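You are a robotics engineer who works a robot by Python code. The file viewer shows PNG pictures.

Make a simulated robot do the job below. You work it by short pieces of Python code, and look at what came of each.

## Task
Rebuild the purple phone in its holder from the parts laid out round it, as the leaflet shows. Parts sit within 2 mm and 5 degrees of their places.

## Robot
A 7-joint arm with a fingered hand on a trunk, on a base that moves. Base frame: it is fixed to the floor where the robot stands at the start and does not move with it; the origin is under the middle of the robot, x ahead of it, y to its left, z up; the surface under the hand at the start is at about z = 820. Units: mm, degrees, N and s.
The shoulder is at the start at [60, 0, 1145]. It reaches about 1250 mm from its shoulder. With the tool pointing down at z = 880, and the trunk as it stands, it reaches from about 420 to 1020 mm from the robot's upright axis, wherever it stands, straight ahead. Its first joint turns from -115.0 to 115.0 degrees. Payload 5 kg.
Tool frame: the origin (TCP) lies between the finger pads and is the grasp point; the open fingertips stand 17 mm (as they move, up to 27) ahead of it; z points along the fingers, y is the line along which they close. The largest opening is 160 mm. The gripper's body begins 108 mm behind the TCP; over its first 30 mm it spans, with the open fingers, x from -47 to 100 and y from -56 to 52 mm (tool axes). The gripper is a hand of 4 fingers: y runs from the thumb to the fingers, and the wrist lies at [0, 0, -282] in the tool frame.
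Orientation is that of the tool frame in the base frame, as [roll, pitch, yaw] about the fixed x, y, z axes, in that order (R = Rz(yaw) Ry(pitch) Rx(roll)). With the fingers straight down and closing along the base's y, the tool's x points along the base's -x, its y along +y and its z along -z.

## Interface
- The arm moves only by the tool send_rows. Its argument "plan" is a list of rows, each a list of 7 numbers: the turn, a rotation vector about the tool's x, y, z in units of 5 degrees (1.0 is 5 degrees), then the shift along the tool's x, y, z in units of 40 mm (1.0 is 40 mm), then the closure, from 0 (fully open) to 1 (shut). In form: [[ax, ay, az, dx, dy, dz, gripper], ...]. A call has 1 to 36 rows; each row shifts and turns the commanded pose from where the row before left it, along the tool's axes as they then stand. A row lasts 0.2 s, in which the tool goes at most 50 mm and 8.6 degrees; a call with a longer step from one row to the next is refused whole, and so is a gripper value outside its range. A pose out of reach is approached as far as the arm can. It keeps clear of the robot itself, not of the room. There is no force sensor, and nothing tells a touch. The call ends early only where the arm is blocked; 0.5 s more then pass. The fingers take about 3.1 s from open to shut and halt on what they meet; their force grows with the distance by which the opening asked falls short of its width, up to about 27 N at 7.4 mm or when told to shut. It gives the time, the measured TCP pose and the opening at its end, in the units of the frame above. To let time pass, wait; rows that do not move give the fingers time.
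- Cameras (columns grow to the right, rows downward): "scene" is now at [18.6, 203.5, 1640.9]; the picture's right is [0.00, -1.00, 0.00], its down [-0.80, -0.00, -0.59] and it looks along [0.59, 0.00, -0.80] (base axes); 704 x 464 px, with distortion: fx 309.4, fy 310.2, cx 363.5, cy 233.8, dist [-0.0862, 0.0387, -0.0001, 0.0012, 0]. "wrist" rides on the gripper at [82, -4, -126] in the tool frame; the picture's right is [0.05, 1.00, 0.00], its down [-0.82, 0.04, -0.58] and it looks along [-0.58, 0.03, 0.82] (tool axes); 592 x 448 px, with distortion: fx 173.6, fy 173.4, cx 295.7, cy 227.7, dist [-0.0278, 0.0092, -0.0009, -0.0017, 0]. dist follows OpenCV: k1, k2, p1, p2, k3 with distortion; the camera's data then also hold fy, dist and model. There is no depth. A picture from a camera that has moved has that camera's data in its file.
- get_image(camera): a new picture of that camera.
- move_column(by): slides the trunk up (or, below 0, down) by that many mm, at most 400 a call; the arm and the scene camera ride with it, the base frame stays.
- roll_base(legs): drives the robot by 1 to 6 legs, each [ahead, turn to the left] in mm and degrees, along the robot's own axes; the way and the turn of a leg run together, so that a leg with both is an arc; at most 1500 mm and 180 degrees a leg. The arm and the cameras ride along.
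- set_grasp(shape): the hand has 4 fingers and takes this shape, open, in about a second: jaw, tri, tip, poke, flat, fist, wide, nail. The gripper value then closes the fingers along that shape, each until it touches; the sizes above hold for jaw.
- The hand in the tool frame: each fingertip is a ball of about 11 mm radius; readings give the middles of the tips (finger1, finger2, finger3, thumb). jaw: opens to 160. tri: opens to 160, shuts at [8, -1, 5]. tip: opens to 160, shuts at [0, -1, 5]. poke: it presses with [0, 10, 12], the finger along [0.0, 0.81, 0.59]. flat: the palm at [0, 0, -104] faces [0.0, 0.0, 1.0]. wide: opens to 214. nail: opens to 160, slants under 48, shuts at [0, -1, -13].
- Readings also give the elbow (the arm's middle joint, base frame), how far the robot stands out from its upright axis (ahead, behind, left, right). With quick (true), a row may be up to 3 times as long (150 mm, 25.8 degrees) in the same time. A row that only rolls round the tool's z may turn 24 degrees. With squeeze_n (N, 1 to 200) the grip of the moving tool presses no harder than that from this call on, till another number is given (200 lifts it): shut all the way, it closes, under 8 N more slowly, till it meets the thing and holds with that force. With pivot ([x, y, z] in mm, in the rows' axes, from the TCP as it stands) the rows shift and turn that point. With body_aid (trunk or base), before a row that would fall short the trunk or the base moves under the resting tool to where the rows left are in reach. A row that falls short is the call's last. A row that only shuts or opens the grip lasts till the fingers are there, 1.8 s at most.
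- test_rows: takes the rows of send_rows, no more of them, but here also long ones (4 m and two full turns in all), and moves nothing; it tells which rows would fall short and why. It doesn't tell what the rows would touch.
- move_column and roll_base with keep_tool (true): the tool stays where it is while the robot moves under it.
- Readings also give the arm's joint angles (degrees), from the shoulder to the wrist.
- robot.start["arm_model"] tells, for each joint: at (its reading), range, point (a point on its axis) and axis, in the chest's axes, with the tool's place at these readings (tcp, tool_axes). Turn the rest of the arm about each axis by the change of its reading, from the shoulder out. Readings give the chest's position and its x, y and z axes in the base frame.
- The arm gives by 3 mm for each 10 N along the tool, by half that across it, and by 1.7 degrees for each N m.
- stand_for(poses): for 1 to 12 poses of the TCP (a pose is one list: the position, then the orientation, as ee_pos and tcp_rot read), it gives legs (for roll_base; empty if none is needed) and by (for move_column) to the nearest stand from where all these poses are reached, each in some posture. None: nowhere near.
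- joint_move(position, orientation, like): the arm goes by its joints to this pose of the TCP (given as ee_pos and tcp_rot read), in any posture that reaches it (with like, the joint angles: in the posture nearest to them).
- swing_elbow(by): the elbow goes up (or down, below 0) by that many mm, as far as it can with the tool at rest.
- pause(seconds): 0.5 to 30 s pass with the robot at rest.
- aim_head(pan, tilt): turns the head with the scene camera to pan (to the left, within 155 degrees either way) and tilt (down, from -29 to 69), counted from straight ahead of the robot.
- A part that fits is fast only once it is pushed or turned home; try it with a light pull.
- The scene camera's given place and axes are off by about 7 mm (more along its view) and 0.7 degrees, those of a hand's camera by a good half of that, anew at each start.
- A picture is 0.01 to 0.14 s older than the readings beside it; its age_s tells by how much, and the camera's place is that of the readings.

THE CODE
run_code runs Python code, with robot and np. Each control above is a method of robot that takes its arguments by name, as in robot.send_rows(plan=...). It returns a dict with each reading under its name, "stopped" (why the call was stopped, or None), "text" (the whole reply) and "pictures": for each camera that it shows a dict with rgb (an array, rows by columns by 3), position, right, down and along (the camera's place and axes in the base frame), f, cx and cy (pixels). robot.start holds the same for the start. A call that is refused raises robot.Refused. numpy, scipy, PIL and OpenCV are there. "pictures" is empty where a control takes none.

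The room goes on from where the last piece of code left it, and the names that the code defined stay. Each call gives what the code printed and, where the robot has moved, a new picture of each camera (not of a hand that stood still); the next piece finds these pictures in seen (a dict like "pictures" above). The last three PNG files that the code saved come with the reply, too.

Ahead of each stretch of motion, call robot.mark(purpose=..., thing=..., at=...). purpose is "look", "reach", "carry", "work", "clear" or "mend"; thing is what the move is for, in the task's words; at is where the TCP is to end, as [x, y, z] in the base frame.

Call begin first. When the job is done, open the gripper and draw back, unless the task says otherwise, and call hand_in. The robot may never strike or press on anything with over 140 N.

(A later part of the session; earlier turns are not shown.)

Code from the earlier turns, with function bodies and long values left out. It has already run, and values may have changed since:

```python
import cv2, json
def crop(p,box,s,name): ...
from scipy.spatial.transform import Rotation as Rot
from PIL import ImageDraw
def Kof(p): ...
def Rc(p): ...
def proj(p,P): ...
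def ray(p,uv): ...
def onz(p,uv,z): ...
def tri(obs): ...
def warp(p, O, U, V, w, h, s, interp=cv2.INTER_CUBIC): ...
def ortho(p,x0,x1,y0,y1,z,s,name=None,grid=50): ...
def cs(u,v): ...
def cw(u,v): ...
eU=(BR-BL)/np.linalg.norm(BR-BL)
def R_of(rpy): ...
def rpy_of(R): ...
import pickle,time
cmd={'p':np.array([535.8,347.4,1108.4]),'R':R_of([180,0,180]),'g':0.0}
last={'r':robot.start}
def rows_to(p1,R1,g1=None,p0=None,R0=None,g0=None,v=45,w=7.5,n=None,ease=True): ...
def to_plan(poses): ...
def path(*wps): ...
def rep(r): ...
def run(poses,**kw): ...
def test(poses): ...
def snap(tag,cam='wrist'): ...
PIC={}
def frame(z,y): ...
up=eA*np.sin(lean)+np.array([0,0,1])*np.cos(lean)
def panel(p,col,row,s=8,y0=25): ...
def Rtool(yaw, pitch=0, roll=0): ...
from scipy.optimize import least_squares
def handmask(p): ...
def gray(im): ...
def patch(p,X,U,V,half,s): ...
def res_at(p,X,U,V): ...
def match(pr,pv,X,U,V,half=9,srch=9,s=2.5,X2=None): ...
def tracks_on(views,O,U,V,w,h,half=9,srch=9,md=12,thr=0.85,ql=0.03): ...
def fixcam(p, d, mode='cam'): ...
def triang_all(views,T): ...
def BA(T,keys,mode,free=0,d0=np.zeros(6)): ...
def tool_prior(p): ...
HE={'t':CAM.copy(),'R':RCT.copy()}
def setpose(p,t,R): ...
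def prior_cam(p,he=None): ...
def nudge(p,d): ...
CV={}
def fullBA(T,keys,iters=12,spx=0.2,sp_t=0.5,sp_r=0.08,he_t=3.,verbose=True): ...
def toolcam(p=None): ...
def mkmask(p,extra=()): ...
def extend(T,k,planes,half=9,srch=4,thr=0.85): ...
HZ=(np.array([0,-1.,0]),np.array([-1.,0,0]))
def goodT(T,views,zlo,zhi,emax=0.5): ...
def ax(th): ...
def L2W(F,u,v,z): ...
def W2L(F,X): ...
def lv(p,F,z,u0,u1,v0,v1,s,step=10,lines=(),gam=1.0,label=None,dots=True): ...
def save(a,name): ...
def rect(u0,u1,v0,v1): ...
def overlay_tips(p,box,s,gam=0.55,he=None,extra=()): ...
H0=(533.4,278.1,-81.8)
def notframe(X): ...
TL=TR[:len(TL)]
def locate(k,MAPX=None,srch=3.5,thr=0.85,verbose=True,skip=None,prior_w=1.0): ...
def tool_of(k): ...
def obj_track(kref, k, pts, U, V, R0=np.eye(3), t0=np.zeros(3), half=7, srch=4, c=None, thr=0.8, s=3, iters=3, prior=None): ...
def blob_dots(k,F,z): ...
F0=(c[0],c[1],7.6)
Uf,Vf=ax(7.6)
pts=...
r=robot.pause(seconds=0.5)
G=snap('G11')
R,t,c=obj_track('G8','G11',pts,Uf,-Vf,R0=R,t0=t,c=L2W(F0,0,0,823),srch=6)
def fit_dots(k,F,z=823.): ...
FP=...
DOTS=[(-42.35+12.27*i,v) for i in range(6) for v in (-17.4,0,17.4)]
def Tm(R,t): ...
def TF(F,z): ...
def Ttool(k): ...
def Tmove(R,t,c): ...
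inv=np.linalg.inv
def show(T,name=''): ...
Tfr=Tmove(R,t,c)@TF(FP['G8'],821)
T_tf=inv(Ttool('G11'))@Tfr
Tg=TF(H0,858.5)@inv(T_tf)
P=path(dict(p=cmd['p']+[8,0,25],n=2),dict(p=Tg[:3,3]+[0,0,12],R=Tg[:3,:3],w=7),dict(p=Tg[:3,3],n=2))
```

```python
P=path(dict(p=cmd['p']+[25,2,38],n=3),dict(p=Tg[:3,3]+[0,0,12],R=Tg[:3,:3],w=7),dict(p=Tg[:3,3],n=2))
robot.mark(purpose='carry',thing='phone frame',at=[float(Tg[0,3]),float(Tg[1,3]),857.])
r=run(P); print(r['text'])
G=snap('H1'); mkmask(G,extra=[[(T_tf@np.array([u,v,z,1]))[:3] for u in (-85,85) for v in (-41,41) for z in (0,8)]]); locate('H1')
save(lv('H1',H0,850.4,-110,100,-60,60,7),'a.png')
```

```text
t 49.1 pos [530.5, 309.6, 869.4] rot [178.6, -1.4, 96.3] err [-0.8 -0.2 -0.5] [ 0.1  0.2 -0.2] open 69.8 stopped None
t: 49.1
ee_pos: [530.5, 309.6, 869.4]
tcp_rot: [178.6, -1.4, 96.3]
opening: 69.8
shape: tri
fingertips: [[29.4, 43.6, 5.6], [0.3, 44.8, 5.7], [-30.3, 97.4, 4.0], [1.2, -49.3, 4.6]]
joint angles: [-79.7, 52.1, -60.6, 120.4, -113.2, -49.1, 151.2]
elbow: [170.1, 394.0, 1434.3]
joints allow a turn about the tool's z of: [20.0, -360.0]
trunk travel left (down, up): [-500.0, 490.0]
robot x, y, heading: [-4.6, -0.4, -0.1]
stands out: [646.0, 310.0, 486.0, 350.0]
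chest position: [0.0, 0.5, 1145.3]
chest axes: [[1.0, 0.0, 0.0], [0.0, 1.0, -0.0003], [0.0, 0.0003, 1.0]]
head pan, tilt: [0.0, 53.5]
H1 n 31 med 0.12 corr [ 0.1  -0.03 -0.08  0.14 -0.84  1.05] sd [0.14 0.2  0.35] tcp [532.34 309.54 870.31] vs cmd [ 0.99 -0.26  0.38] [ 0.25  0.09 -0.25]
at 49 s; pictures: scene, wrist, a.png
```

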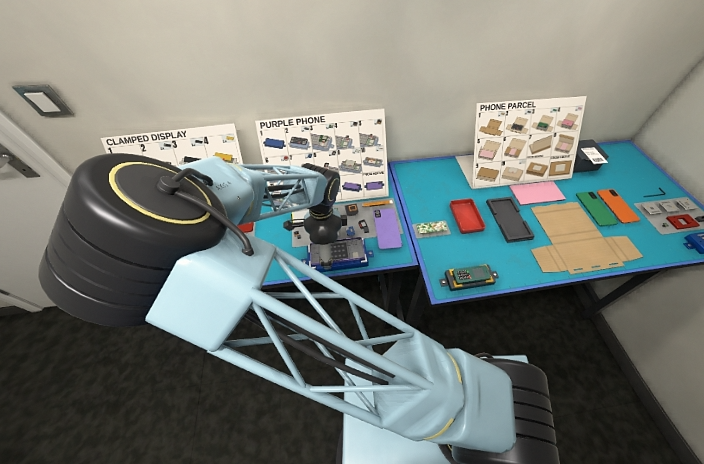

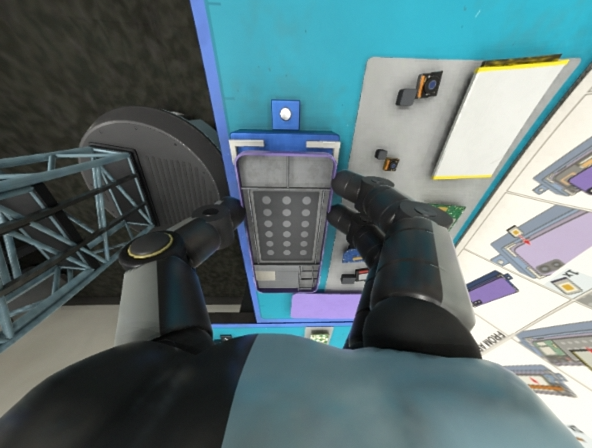

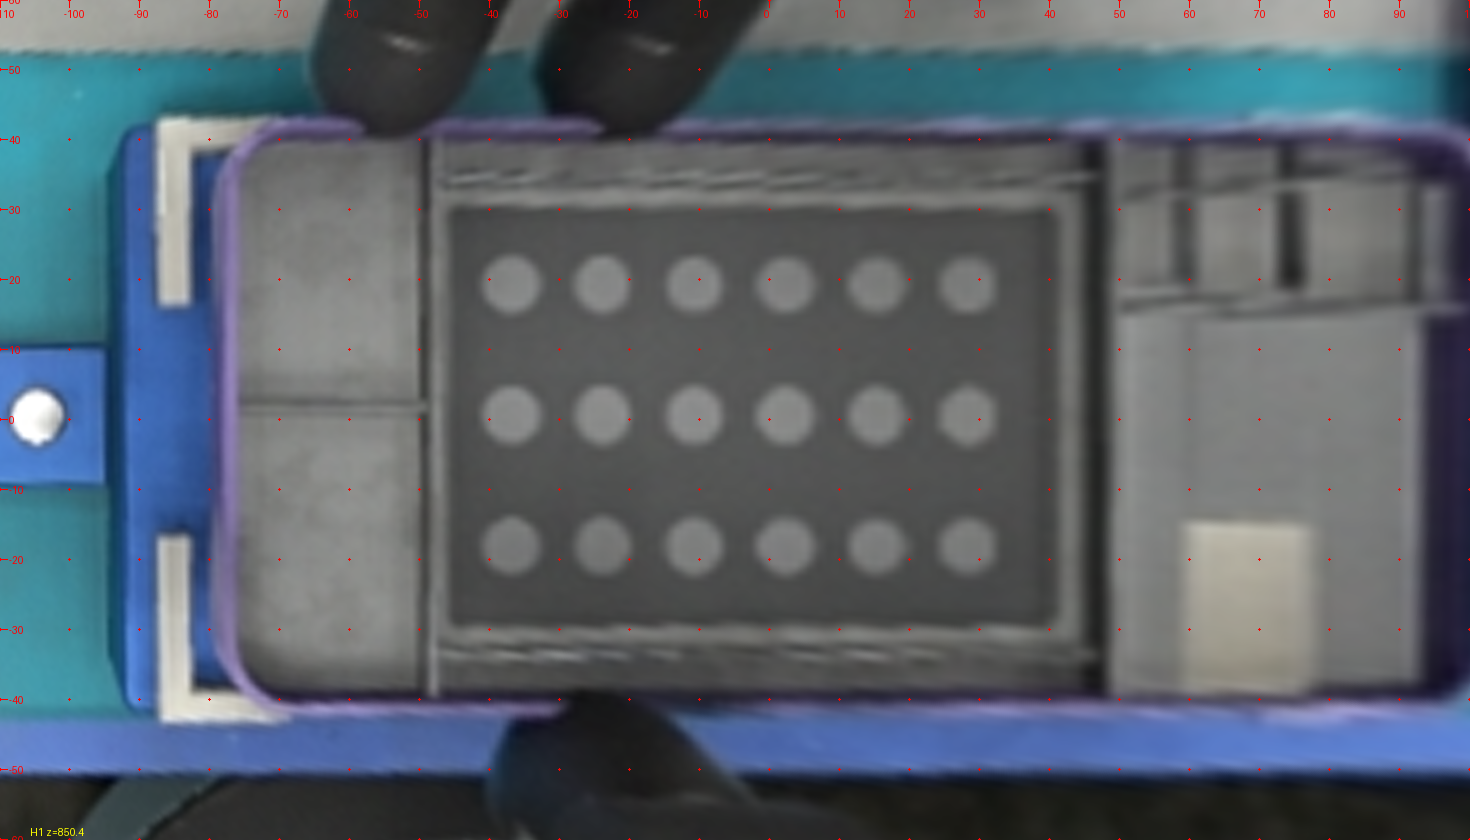

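```python
def track_model(kref,Tref,k,Tguess,pts_local,half=7,srch=4,thr=0.8,prior=None,s=3):
    pts=[(Tref@np.r_[q,1])[:3] for q in pts_local]; M=Tguess@inv(Tref); c=np.mean(pts,0)
    R0=M[:3,:3]; t0=R0@c+M[:3,3]-c
    pr=None if prior is None else (np.r_[np.degrees(Rot.from_matrix(R0).as_rotvec()),t0],np.array(prior))
    R,t,c=obj_track(kref,k,pts,Tref[:3,0],-Tref[:3,1],R0=R0,t0=t0,c=c,half=half,srch=srch,thr=thr,prior=pr,s=s)
    return Tmove(R,t,c)@Tref
FPTS=[(u,v,2) for u,v in DOTS]+[(48,-13.5,4.5),(61,-13.5,4.5),(-78,34,8),(-78,-34,8),(-55,1,5)]
Tfr=track_model('G8',TF(FP['G8'],821),'H1',Ttool('H1')@T_tf,FPTS)
show(inv(TF(H0,845.6))@Tfr,'frame in holder'); show(inv(Ttool('H1'))@Tfr,'in tool')
L=[rect(-82.7,82.7,-38.4,38.4),rect(-87.3,87.3,-43.1,43.1)]
save(np.hstack([lv(k,H0,850.4,60,95,-48,48,8,step=5,lines=L) for k in ('W0','G','G7','G8','G6')]),'a.png')
save(np.hstack([lv(k,H0,850.4,-95,-60,-48,48,8,step=5,lines=L) for k in ('W0','G','G7','E','H1')]),'b.png')
```

```text
H1 n 21 rms 0.13 rot [ 2.000e-02  7.400e-01 -8.955e+01] t [  80.45 -164.7    37.18] sd [0.33 0.33 0.08 0.05 0.25 0.4 ]
frame in holder [ 0.69  0.88 12.44] [-0.39  0.54 -0.25]
in tool [-32.35  -1.79  11.34] [178.01   0.99 178.3 ]
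at 49 s; pictures: a.png, b.png
```

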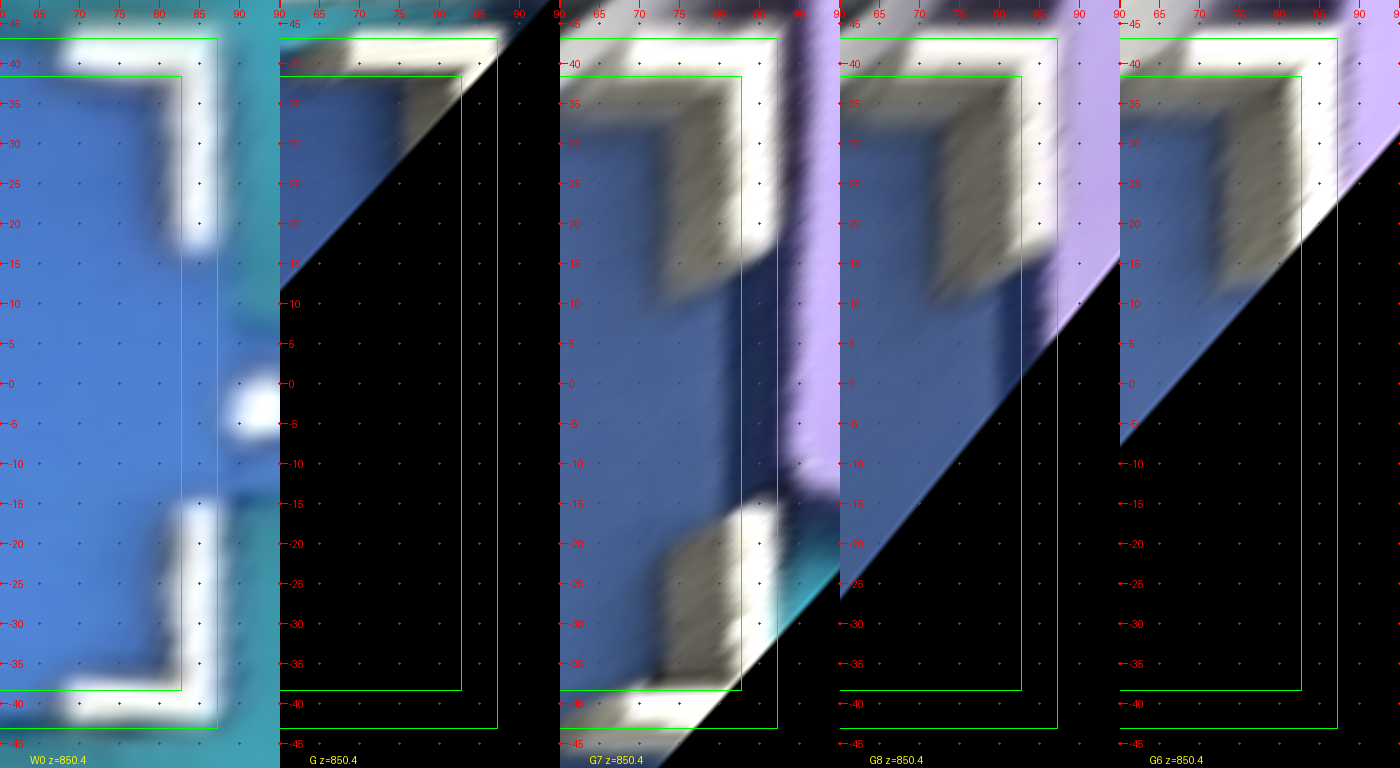

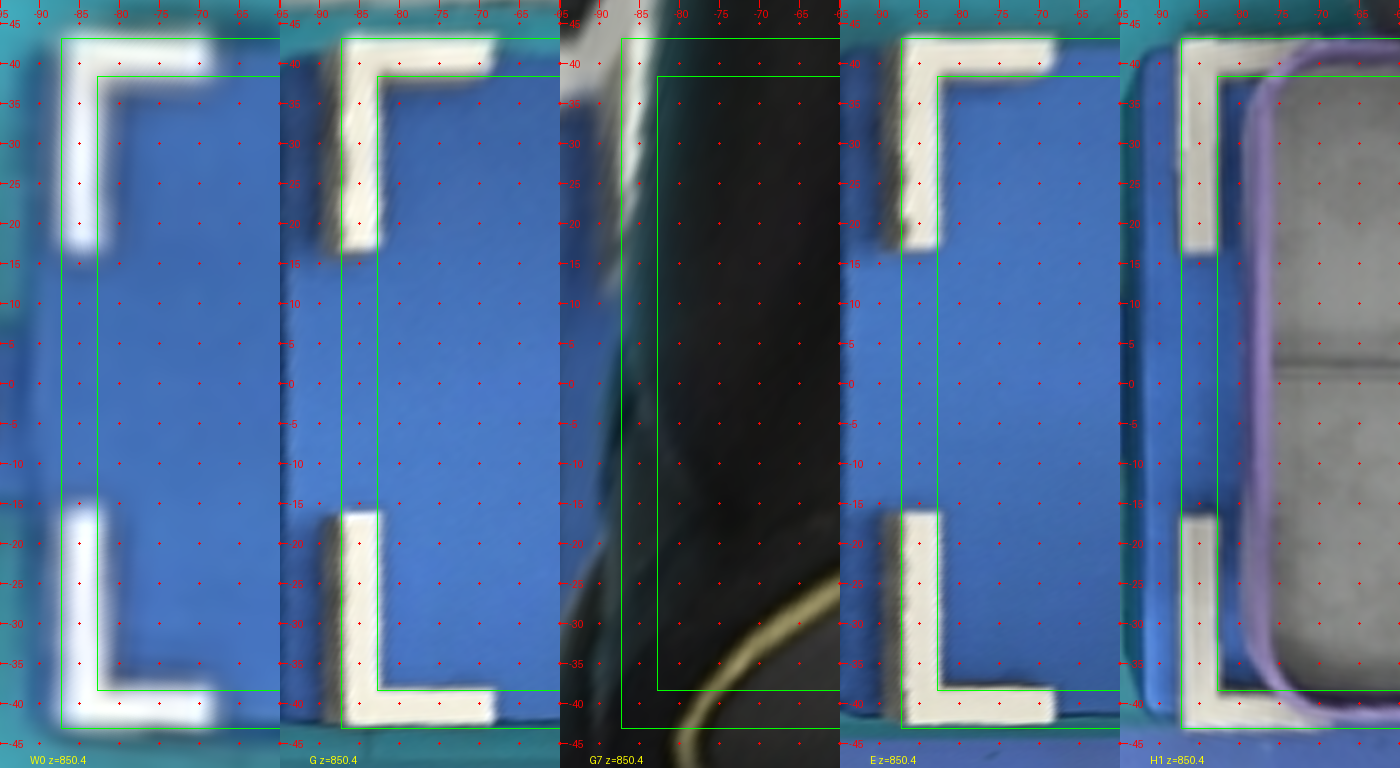

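```python
c_=L2W(H0,0,0.55,0); H0=(c_[0],c_[1],H0[2]+0.17); ZH=845.6
T_tf=Tm(Rot.from_matrix([T_tf[:3,:3],(inv(Ttool('H1'))@Tfr)[:3,:3]]).mean().as_matrix(),(T_tf[:3,3]+(inv(Ttool('H1'))@Tfr)[:3,3])/2)
def Tcmd(): return Tm(cmd['R'],cmd['p'])
def goal_cmd(Tpart_goal,T_tp,k):
    # command that brings the held part to its goal, given the tool's measured pose in view k
    Tg=Tpart_goal@inv(T_tp); Tk=Ttool(k); pc,Rcm=PIC[k]['cmd']
    return pc+Tg[:3,3]-Tk[:3,3], Tg[:3,:3]@Tk[:3,:3].T@Rcm
def Tloc(u,v,z,roll=0,pitch=0,yaw=0): return Tm(Rot.from_euler('xyz',[roll,pitch,yaw],degrees=True).as_matrix(),[u,v,z])
THm=TF(H0,ZH)
Tgoal=THm@Tloc(-0.3+81.6,-0.45,6.3,0,3.0,0)@Tloc(-81.8,0,0)
p1,R1=goal_cmd(Tgoal,T_tf,'H1'); print(p1-cmd['p'])
r=run(path(dict(p=p1,R=R1,n=2)))
FM=lambda:[[(T_tf@np.array([u,v,z,1]))[:3] for u in (-85,85) for v in (-41,41) for z in (0,8)]]
G=snap('H2'); mkmask(G,extra=FM()); locate('H2')
Tfr=track_model('G8',TF(FP['G8'],821),'H2',Ttool('H2')@T_tf,FPTS); show(inv(THm)@Tfr,'frame in holder'); show(inv(THm)@Ttool('H2')@T_tf,'by hand')
L=[rect(-82.35,82.35,-38.3,38.3),rect(-87.1,87.1,-43.0,43.0)]
save(lv('H2',H0,850.4,-100,100,-55,55,7.5,lines=L),'a.png')
```

```text
[-1.05838764  0.19725592 -0.7679123 ]
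t 49.7 pos [529.9, 308.7, 868.5] rot [178.3, -3.7, 96.8] err [-0.4 -1.3 -0.7] [-0.2  0.  -0.1] open 69.8 stopped None
H2 n 32 med 0.12 corr [ 0.15 -0.01 -0.05  0.85 -0.2   1.24] sd [0.14 0.18 0.32] tcp [531.52 309.46 869.77] vs cmd [ 1.23 -0.54  0.61] [-0.03 -0.01 -0.18]
H2 n 21 rms 0.16 rot [  1.86   2.68 -89.01] t [  79.76 -164.36   35.91] sd [0.35 0.34 0.08 0.04 0.23 0.4 ]
frame in holder [ 0.11 -0.17 10.62] [-0.12  2.94  0.1 ]
by hand [-1.000e-02 -2.100e-01  1.097e+01] [0.07 2.71 0.07]
at 50 s; pictures: scene, wrist, a.png
```

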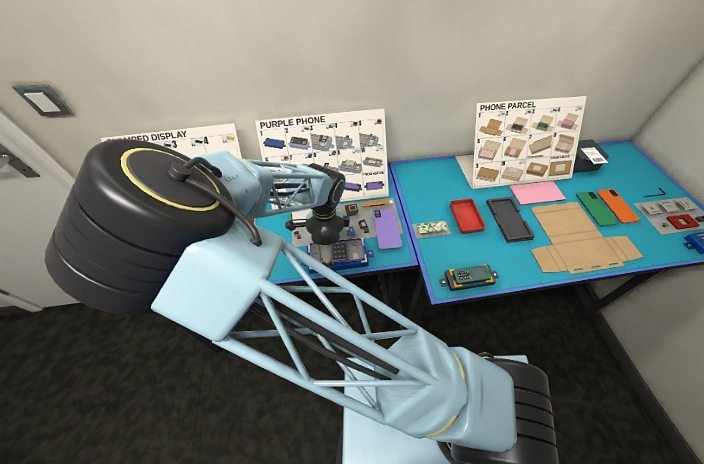

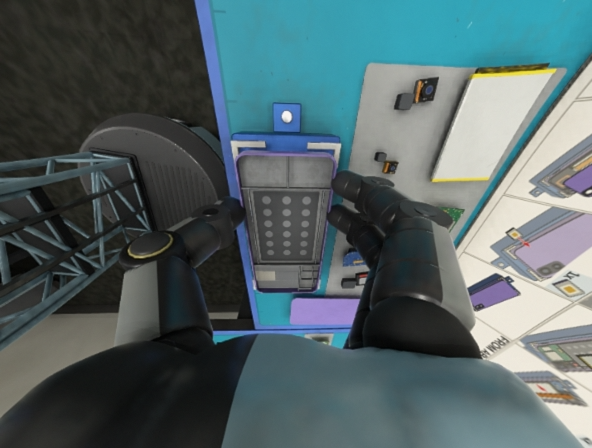

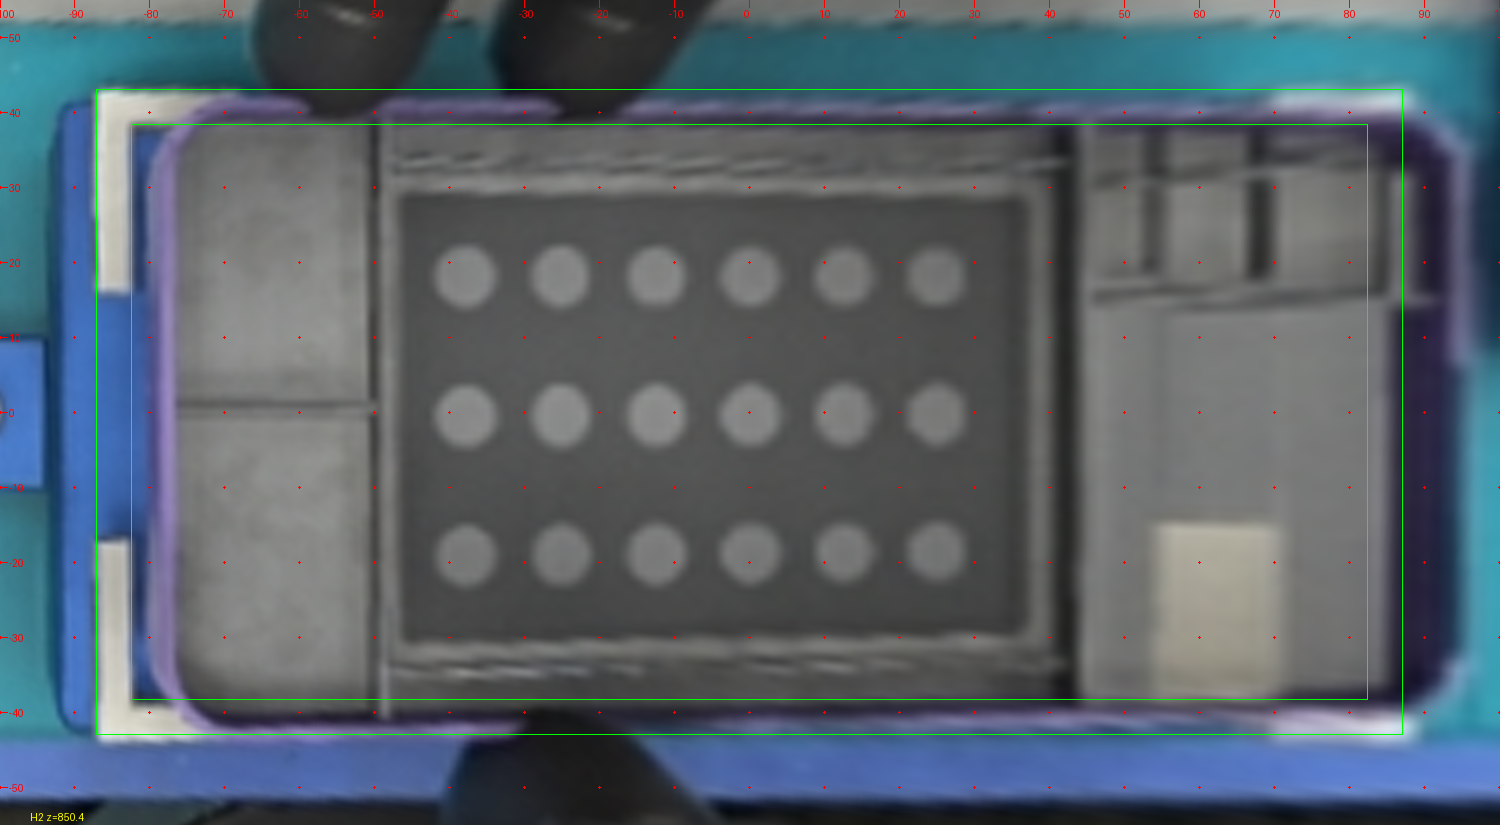

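```python
Uh,Vh=ax(H0[2])
r=run(path(dict(p=cmd['p']-Uh*0.35-Vh*0.3+[0,0,-6.6],n=3)))
G=snap('H3'); mkmask(G,extra=FM()); locate('H3')
Tfr=track_model('G8',TF(FP['G8'],821),'H3',Ttool('H3')@T_tf,FPTS); show(inv(THm)@Tfr,'frame in holder'); show(inv(THm)@Ttool('H3')@T_tf,'by hand')
save(lv('H3',H0,850.4,-100,100,-55,55,7.5,lines=L),'a.png')
```

```text
t 51.0 pos [528.7, 309.3, 861.9] rot [178.3, -3.7, 96.8] err [-1.2 -1.  -0.7] [-0.2  0.  -0.1] open 69.8 stopped None
H3 n 27 med 0.13 corr [ 0.12 -0.01 -0.03  0.64  0.14  0.52] sd [0.14 0.2  0.31] tcp [530.9  309.74 862.69] vs cmd [ 0.96 -0.56  0.13] [-0.08 -0.08 -0.14]
H3 n 21 rms 0.13 rot [  1.27   1.68 -88.99] t [  79.22 -164.23   29.17] sd [0.35 0.34 0.08 0.05 0.24 0.41]
frame in holder [-0.03 -0.67  4.12] [0.   1.9  0.14]
by hand [-0.36 -0.74  3.92] [0.13 2.64 0.11]
at 51 s; pictures: scene, wrist, a.png
```

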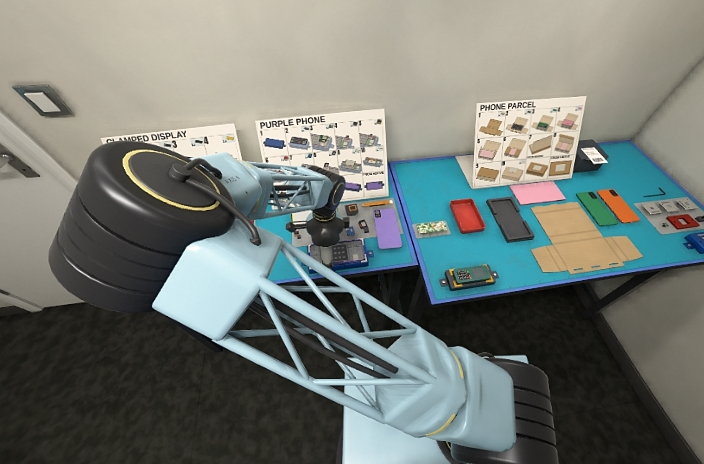

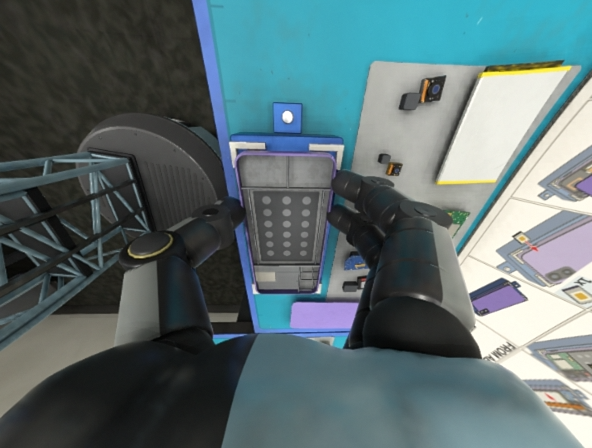

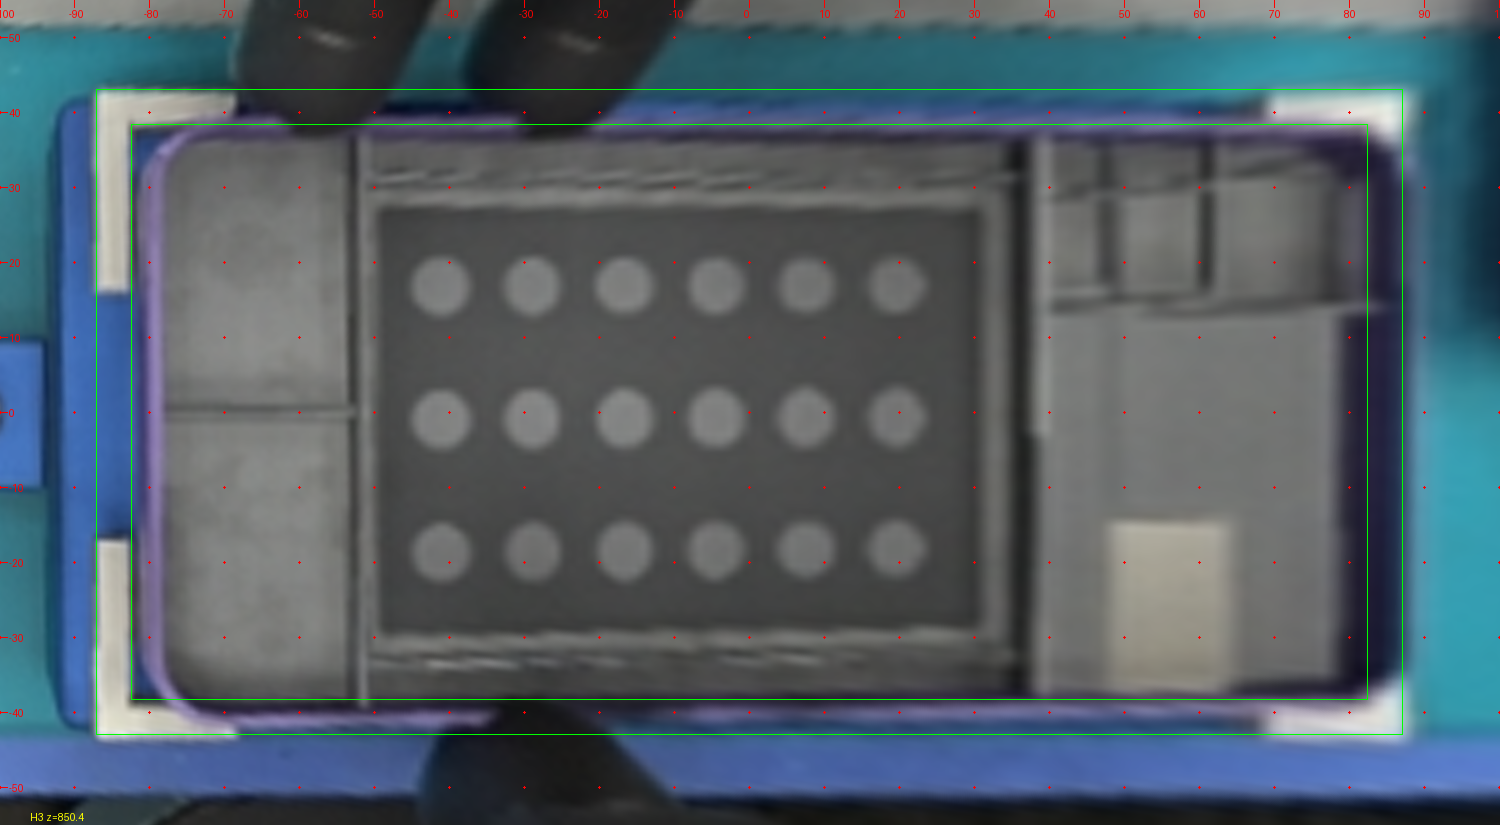

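```python
r=run(path(dict(p=cmd['p']+Vh*0.35+[0,0,-2.8],n=2)))
G=snap('H4'); mkmask(G,extra=FM()); locate('H4')
Tfr=track_model('G8',TF(FP['G8'],821),'H4',Tfr,FPTS); show(inv(THm)@Tfr,'frame in holder')
robot.mark(purpose='clear',thing='phone frame',at=[float(cmd['p'][0]),float(cmd['p'][1]),900.])
r=run([(cmd['p'],cmd['R'],0.47)])
G=snap('H5'); mkmask(G,extra=FM()); locate('H5')
Tfr=track_model('G8',TF(FP['G8'],821),'H5',THm,FPTS); show(inv(THm)@Tfr,'frame in holder')
save(lv('H5',H0,850.4,-100,100,-55,55,7.5,lines=L),'a.png')
```

```text
t 51.7 pos [528.1, 309.0, 861.0] rot [178.3, -3.7, 96.8] err [-2.2 -1.3  1.2] [-0.2  0.  -0.1] open 69.8 stopped None
H4 n 26 med 0.12 corr [ 0.05 -0.05 -0.03  1.03  0.24 -0.04] sd [0.15 0.19 0.32] tcp [531.27 309.69 861.16] vs cmd [ 0.98 -0.66  1.4 ] [-0.16 -0.04 -0.18]
H4 n 21 rms 0.15 rot [  0.58   1.11 -89.14] t [  79.58 -164.3    28.1 ] sd [0.38 0.36 0.1  0.05 0.24 0.42]
frame in holder [ 0.14 -0.37  3.23] [-0.19  1.11 -0.01]
t 53.2 pos [529.8, 309.6, 857.4] rot [178.3, -3.7, 96.8] err [-0.5 -0.7 -2.4] [-0.2  0.  -0.1] open 86.2 stopped None
H5 n 27 med 0.15 corr [ 0.05 -0.08 -0.09 -0.11 -0.57  1.29] sd [0.16 0.2  0.41] tcp [531.29 309.9  859.84] vs cmd [ 1.01 -0.45  0.08] [-0.16 -0.06 -0.18]
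H5 n 21 rms 0.12 rot [ -0.14   0.39 -89.35] t [  79.31 -164.12   26.31] sd [0.31 0.34 0.09 0.05 0.23 0.39]
frame in holder [-0.04 -0.66  1.65] [-0.31  0.21 -0.22]
at 53 s; pictures: scene, wrist, a.png
```

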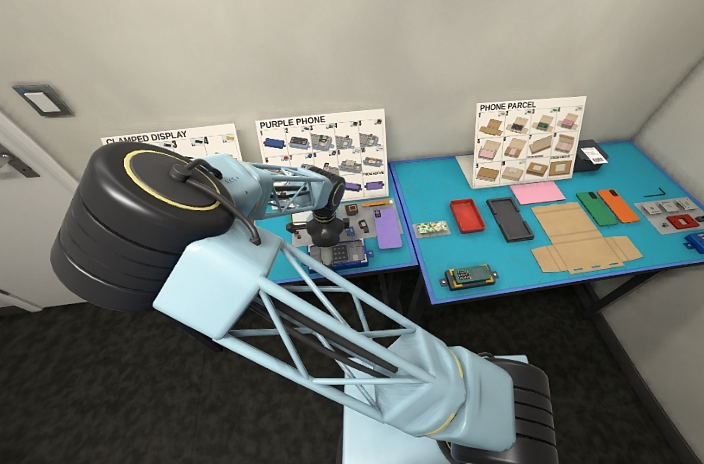

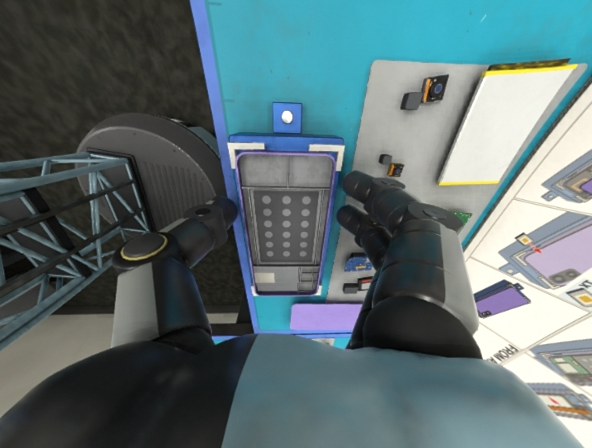

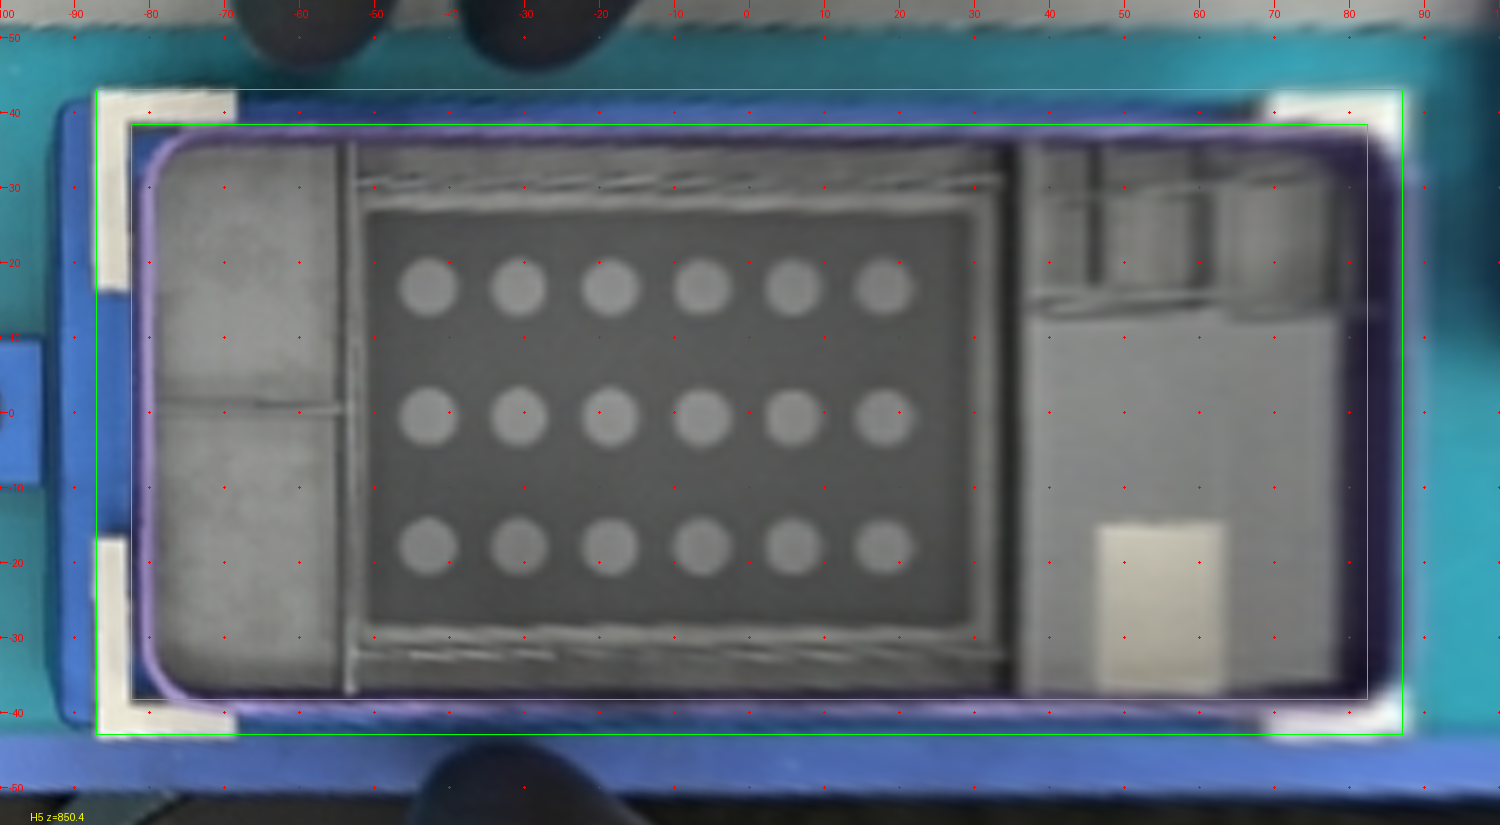

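```python
Rh=Rtool(H0[2])
p_up=L2W(H0,5,0,879)
robot.mark(purpose='work',thing='phone frame',at=[float(x) for x in L2W(H0,5,0,862)])
P=path(dict(p=cmd['p']+[0,0,17],n=2),dict(p=p_up,R=Rh,g=0.92,n=3))+[(p_up,Rh,0.92)]
r=run(P); print(r['fingertips'])
r=run(path(dict(p=L2W(H0,5,0,868),n=2),dict(p=L2W(H0,5,0,860),n=3)))
G=snap('H6'); mkmask(G); locate('H6'); print(r['fingertips'])
```

```text
t 55.1 pos [533.3, 272.1, 876.9] rot [-180.0, -0.2, 98.1] err [-1.4 -1.1 -2.1] [ 0.2  0.  -0.3] open 17.5 stopped None
[[30.4, 18.6, 7.6], [0.8, 18.9, 6.8], [-30.1, 124.0, -15.1], [0.3, -22.9, 4.0]]
t 56.8 pos [535.2, 273.3, 867.0] rot [179.9, -0.3, 98.1] err [0.5 0.1 7. ] [ 0.3 -0.1 -0.3] open 13.9 stopped None
H6 n 25 med 0.11 corr [ 0.06  0.04 -0.1  -0.02 -0.64 -0.65] sd [0.14 0.14 0.3 ] tcp [536.18 272.64 866.71] vs cmd [ 1.5  -0.59  6.71] [ 0.38 -0.02 -0.32]
[[30.3, 16.5, 5.8], [-0.3, 15.3, 6.0], [-29.8, 124.6, -14.4], [0.1, -18.4, 3.6]]
at 57 s; pictures: scene, wrist
```

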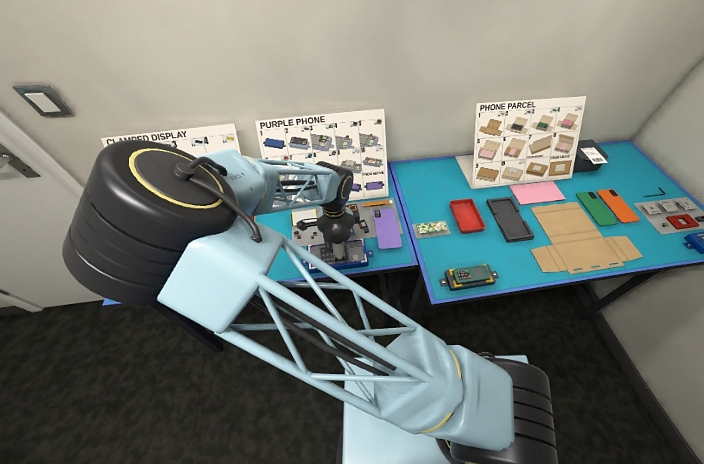

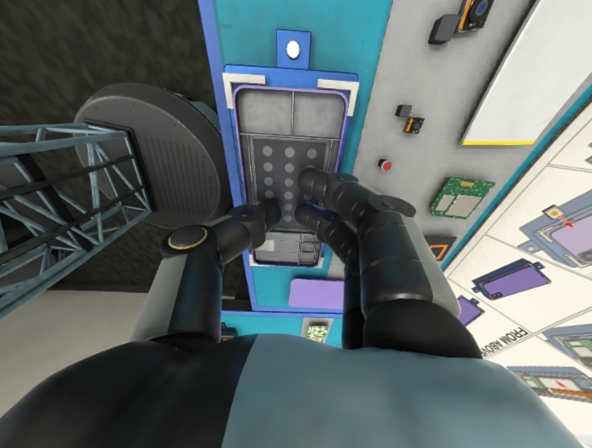

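```python
robot.mark(purpose='clear',thing='phone frame',at=[600,262,895])
pN=np.array([612,245,893.])
r=run(path(dict(p=cmd['p']+[2,0,25],n=2),dict(p=pN,R=Rtool(8.3),g=0.3,w=8)))
print(r['text'])
G=snap('I1'); mkmask(G)
r=robot.set_grasp(shape='nail'); last['r']=r; cmd['g']=0; rep(r); print(r['fingertips'])
G=snap('I2'); mkmask(G); locate('I2')
save(lv('I2',H0,852,-95,95,-50,50,8),'a.png')
```

```text
t 60.4 pos [612.6, 244.2, 894.3] rot [-180.0, -0.2, -171.8] err [ 0.6 -0.8  1.3] [-0.   0.2 -0.1] open 71.9 stopped None
t: 60.4
ee_pos: [612.6, 244.2, 894.3]
tcp_rot: [-180.0, -0.2, -171.8]
opening: 71.9
shape: tri
fingertips: [[29.9, 47.2, 6.3], [0.2, 46.5, 6.0], [-29.7, 125.8, -15.2], [-0.3, -47.8, 4.4]]
joint angles: [-59.4, 43.7, -46.4, 112.6, -134.1, -44.3, 67.5]
elbow: [271.8, 301.0, 1489.3]
joints allow a turn about the tool's z of: [120.0, -260.0]
trunk travel left (down, up): [-500.0, 490.0]
robot x, y, heading: [-4.6, -0.4, -0.1]
stands out: [676.0, 310.0, 388.0, 350.0]
chest position: [-0.3, 0.6, 1145.5]
chest axes: [[1.0, 0.0, 0.0], [0.0, 1.0, -0.0004], [0.0, 0.0004, 1.0]]
head pan, tilt: [0.0, 53.5]
t 61.6 pos [612.6, 244.1, 894.2] rot [-180.0, -0.2, -171.9] err [ 0.6 -0.9  1.2] [-0.   0.2 -0.2] open 158.9 stopped None
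[[30.1, 121.5, -12.7], [0.0, 90.1, 6.1], [-29.7, 125.8, -15.2], [0.2, -91.5, 4.0]]
I2 n 46 med 0.12 corr [ 0.05  0.03 -0.01 -0.35  0.02 -0.11] sd [0.24 0.33 0.3 ] tcp [611.92 244.4  894.07] vs cmd [-0.08 -0.6   1.07] [ 0.04  0.23 -0.25]
at 62 s; pictures: scene, wrist, a.png
```

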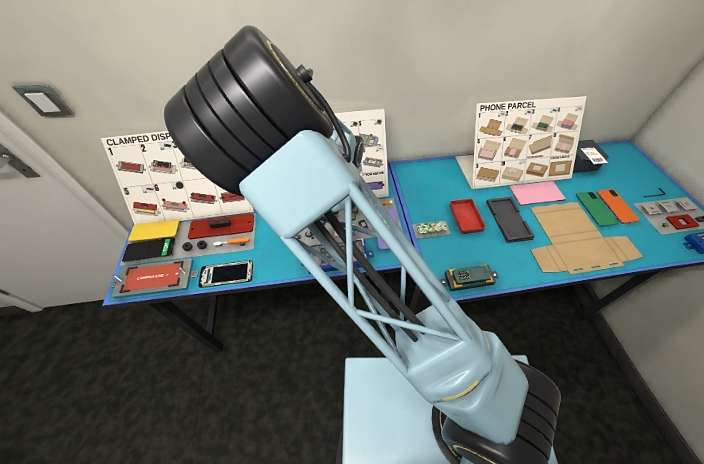

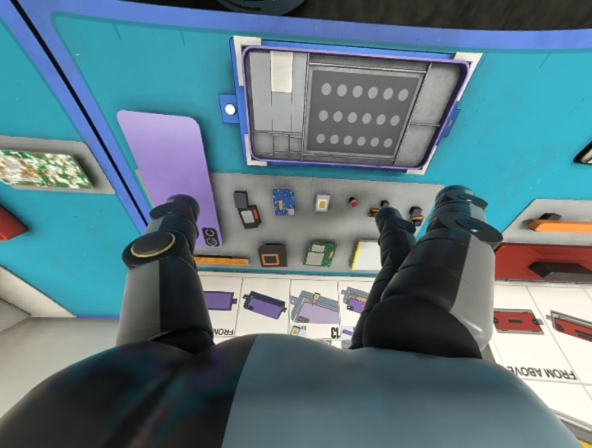

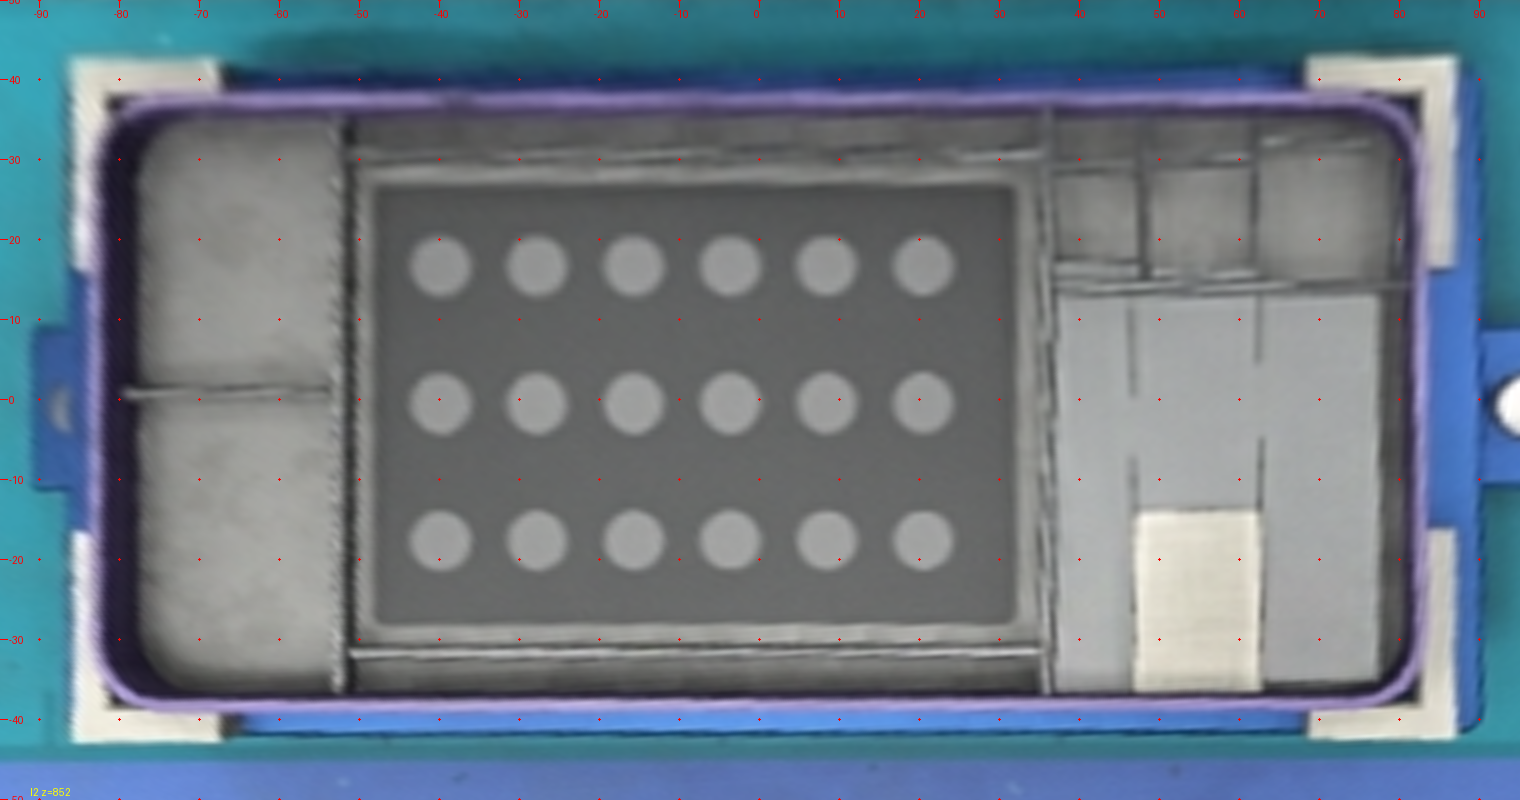

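```python
def ncc(a,b):
    a=a-a.mean((0,1)); b=b-b.mean((0,1)); return float((a*b).sum()/np.sqrt((a*a).sum()*(b*b).sum()+1e-6))
def sweep(ref,uv,others,zs,half=5,s=1.6):
    U,V=HZ; sc=[]
    for z in zs:
        X=onz(CV[ref],uv,z); t,ok=patch(CV[ref],X,U,V,half,s)
        if not ok.all(): return None
        t=cv2.GaussianBlur(t,(0,0),0.8); row=[]
        for k in others:
            a,ok=patch(CV[k],X,U,V,half,s); row.append(ncc(t,cv2.GaussianBlur(a,(0,0),0.8)) if ok.all() else np.nan)
        sc.append(row)
    return np.array(sc)
def autotracks(ref,others,box,z0,zs,half=5,md=7,ql=0.01,have=(),nmin=2,thr=0.9):
    x0,x1,y0,y1=box; U,V=HZ; O=np.array([x1,y1,z0]); p=CV[ref]; s=2
    g=gray(warp(p,O,U,V,y1-y0,x1-x0,s)); mk=cv2.erode(warp(dict(p,rgb=handmask(p)),O,U,V,y1-y0,x1-x0,s,cv2.INTER_NEAREST),np.ones((25,25),np.uint8))
    cs_=cv2.goodFeaturesToTrack(np.sqrt(g+8),200,ql,md*s,mask=mk,blockSize=9); out=[]
    for c in ([] if cs_ is None else cs_.reshape(-1,2)):
        X=O+U*(c[0]+.5)/s+V*(c[1]+.5)/s; uv=proj(p,X)
        if res_at(p,X,U,V)<0.45: continue
        oth=[k for k in others if k!=ref and res_at(CV[k],X,U,V)>0.45 and patch(CV[k],X,U,V,half,0.5)[1].all()]
        if len(oth)<nmin: continue
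        sc=sweep(ref,uv,oth,zs,half)
        if sc is None: continue
        z=zs[np.argmax(np.nansum(np.maximum(sc-0.6,0),1))]; X=onz(p,uv,z)
        if any(np.linalg.norm(X-q[0])<md*.7 for q in list(have)+out): continue
        o={ref:uv}
        for k in oth:
            m=match(p,CV[k],X,U,V,half,1.6,3)
            if m is not None and m[1]>thr: o[k]=m[0]
        if len(o)>nmin: out.append((X,o))
    return out
t0=time.time()
locate('I1')
allk=['C','D','E','F1','F3','G','G2','G6','G7','H1','H5','H6','I1','I2']
TN=[]
for ref in ('I2','H6','D','C','G','H1'):
    TN+=autotracks(ref,allk,(430,790,40,720),827,np.arange(819,836,1.0),have=TN); print(ref,len(TN),round(time.time()-t0))
for ref in ('I2','H6','G'):
    TN+=autotracks(ref,allk,(475,595,175,380),850,np.arange(844,858,1.0),have=TN); print(ref,len(TN),round(time.time()-t0))
```

```text
I1 n 40 med 0.11 corr [ 0.04  0.03  0.01 -0.43  0.14 -0.1 ] sd [0.27 0.34 0.34] tcp [611.93 244.67 894.13] vs cmd [-0.07 -0.33  1.13] [ 0.03  0.23 -0.14]
I2 38 11
H6 70 19
D 102 30
C 113 36
G 178 48
H1 190 52
I2 204 58
H6 210 61
G 227 63
at 62 s; pictures: none, as the robot has not moved
```

```python
for k in ('H1','H5','H6','I2','G2','G7'): print(k,extend(TL,k,[(eU,-up)]*len(TL),half=11,srch=3),end=' ')
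KEYS=['W0','A','B']+allk
extend(TN,'W0',[HZ]*len(TN),half=8,srch=2,thr=0.93)
he,cams,TR=fullBA(TL+TN,KEYS,he_t=1.0,iters=8,verbose=False); HE.update(he); CV.update(cams)
def prune(T,emax=0.45,nmin=2):
    out=[]
    for X,o in T:
        o={k:v for k,v in o.items() if np.linalg.norm(proj(CV[k],X)-v)<emax}
        if len(o)>=nmin: out.append((X,o))
    return out
TL=prune(TR[:len(TL)]); TN=prune(TR[len(TR)-len(TN):],nmin=3)
he,cams,TR=fullBA(TL+TN,KEYS,he_t=1.0,iters=8); HE.update(he); CV.update(cams); TL=TR[:len(TL)]; TN=TR[len(TL):]
MAP=[(X,o,(eU,-up),11) for X,o in TL if len(o)>=3]+[(X,o,HZ,5) for X,o in TN]
im=ortho(CV['I2'],440,790,40,540,828,3); d=ImageDraw.Draw(im)
for X,o in TN:
    u=((540-X[1])*3,(790-X[0])*3); d.ellipse([u[0]-2,u[1]-2,u[0]+2,u[1]+2],fill='red'); d.text((u[0]+3,u[1]),'%.1f'%X[2],fill='yellow' if len(o)>4 else 'red')
im.save('a.png'); print(len(TN))
for k in KEYS[3:]:
    t,R=tool_of(k); print(k,np.round(t-PIC[k]['cmd'][0],2),np.round(np.degrees(Rot.from_matrix(R@PIC[k]['cmd'][1].T).as_rotvec()),2))
```

```text
H1 22 H5 18 H6 15 I2 26 G2 19 G7 0 he [  79.      2.17 -125.88] [ 0.15 -0.58 -0.38] sd [0.03 0.04 0.05 0.21 0.23 0.41]
{'W0': 0.12, 'A': 0.04, 'B': 0.05, 'C': 0.06, 'D': 0.08, 'E': 0.07, 'F1': 0.08, 'F3': 0.08, 'G': 0.08, 'G2': 0.08, 'G6': 0.06, 'G7': 0.11, 'H1': 0.06, 'H5': 0.08, 'H6': 0.07, 'I1': 0.07, 'I2': 0.09}
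W0 [ 0.01 -0.02  0.01  0.55  0.16 -0.49]
A [-0.01  0.01  0.03  0.35 -0.22 -0.3 ]
B [-0.02 -0.01 -0.01 -0.53 -0.02  0.11]
C [ 0.01 -0.02  0.03  0.6  -0.12 -0.66]
D [-0.05 -0.01  0.01  0.42 -0.81  0.38]
E [-0.02  0.03  0.02 -0.99  0.44  0.43]
F1 [ 0.02 -0.03  0.08 -0.05 -0.81 -0.35]
F3 [-0.02 -0.04 -0.06  0.41  0.27 -0.37]
G [-0.04  0.04  0.05 -0.28  0.48  0.71]
G2 [-0.   -0.07  0.06  0.31  0.51 -0.67]
G6 [ 0.05  0.02 -0.02 -0.25  0.24 -0.07]
G7 [-0.01 -0.    0.02  0.03 -0.03  0.19]
H1 [ 0.    0.01 -0.08  0.12 -0.24  0.9 ]
H5 [ 0.05 -0.06 -0.05 -0.36 -0.25  1.3 ]
H6 [-0.02  0.05 -0.1  -0.11  0.   -0.87]
I1 [-0.01  0.03  0.   -0.12  0.27 -0.1 ]
I2 [ 0.    0.02  0.01 -0.09  0.13 -0.15]
197
C [ 0.39  0.11 -0.84] [ 0.19 -0.21  0.41]
D [-0.76  0.54 -0.41] [-0.32  0.07 -0.2 ]
E [ 0.1   0.27 -0.17] [-0.12 -0.07 -0.1 ]
F1 [-0.09 -0.92  0.26] [-0.04 -0.06 -0.17]
F3 [-0.17 -0.44  0.65] [ 0.25 -0.14 -0.1 ]
G [ 0.46 -0.53  0.26] [ 0.04 -0.09 -0.06]
G2 [ 0.61 -0.32 -0.13] [ 0.04 -0.09 -0.05]
G6 [ 0.62 -0.28  1.08] [-0.04 -0.25 -0.09]
G7 [-0.06 -0.3  -0.68] [ 0.06 -0.03 -0.19]
H1 [0.89 0.12 0.36] [ 0.15  0.13 -0.25]
H5 [ 0.76 -0.13  0.08] [-0.16 -0.04 -0.15]
H6 [ 1.4  -0.13  6.6 ] [ 0.29 -0.02 -0.32]
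I1 [ 0.24 -0.3   1.13] [-0.02  0.23 -0.14]
I2 [ 0.21 -0.57  1.05] [-0.01  0.21 -0.23]
at 62 s; pictures: a.png
```

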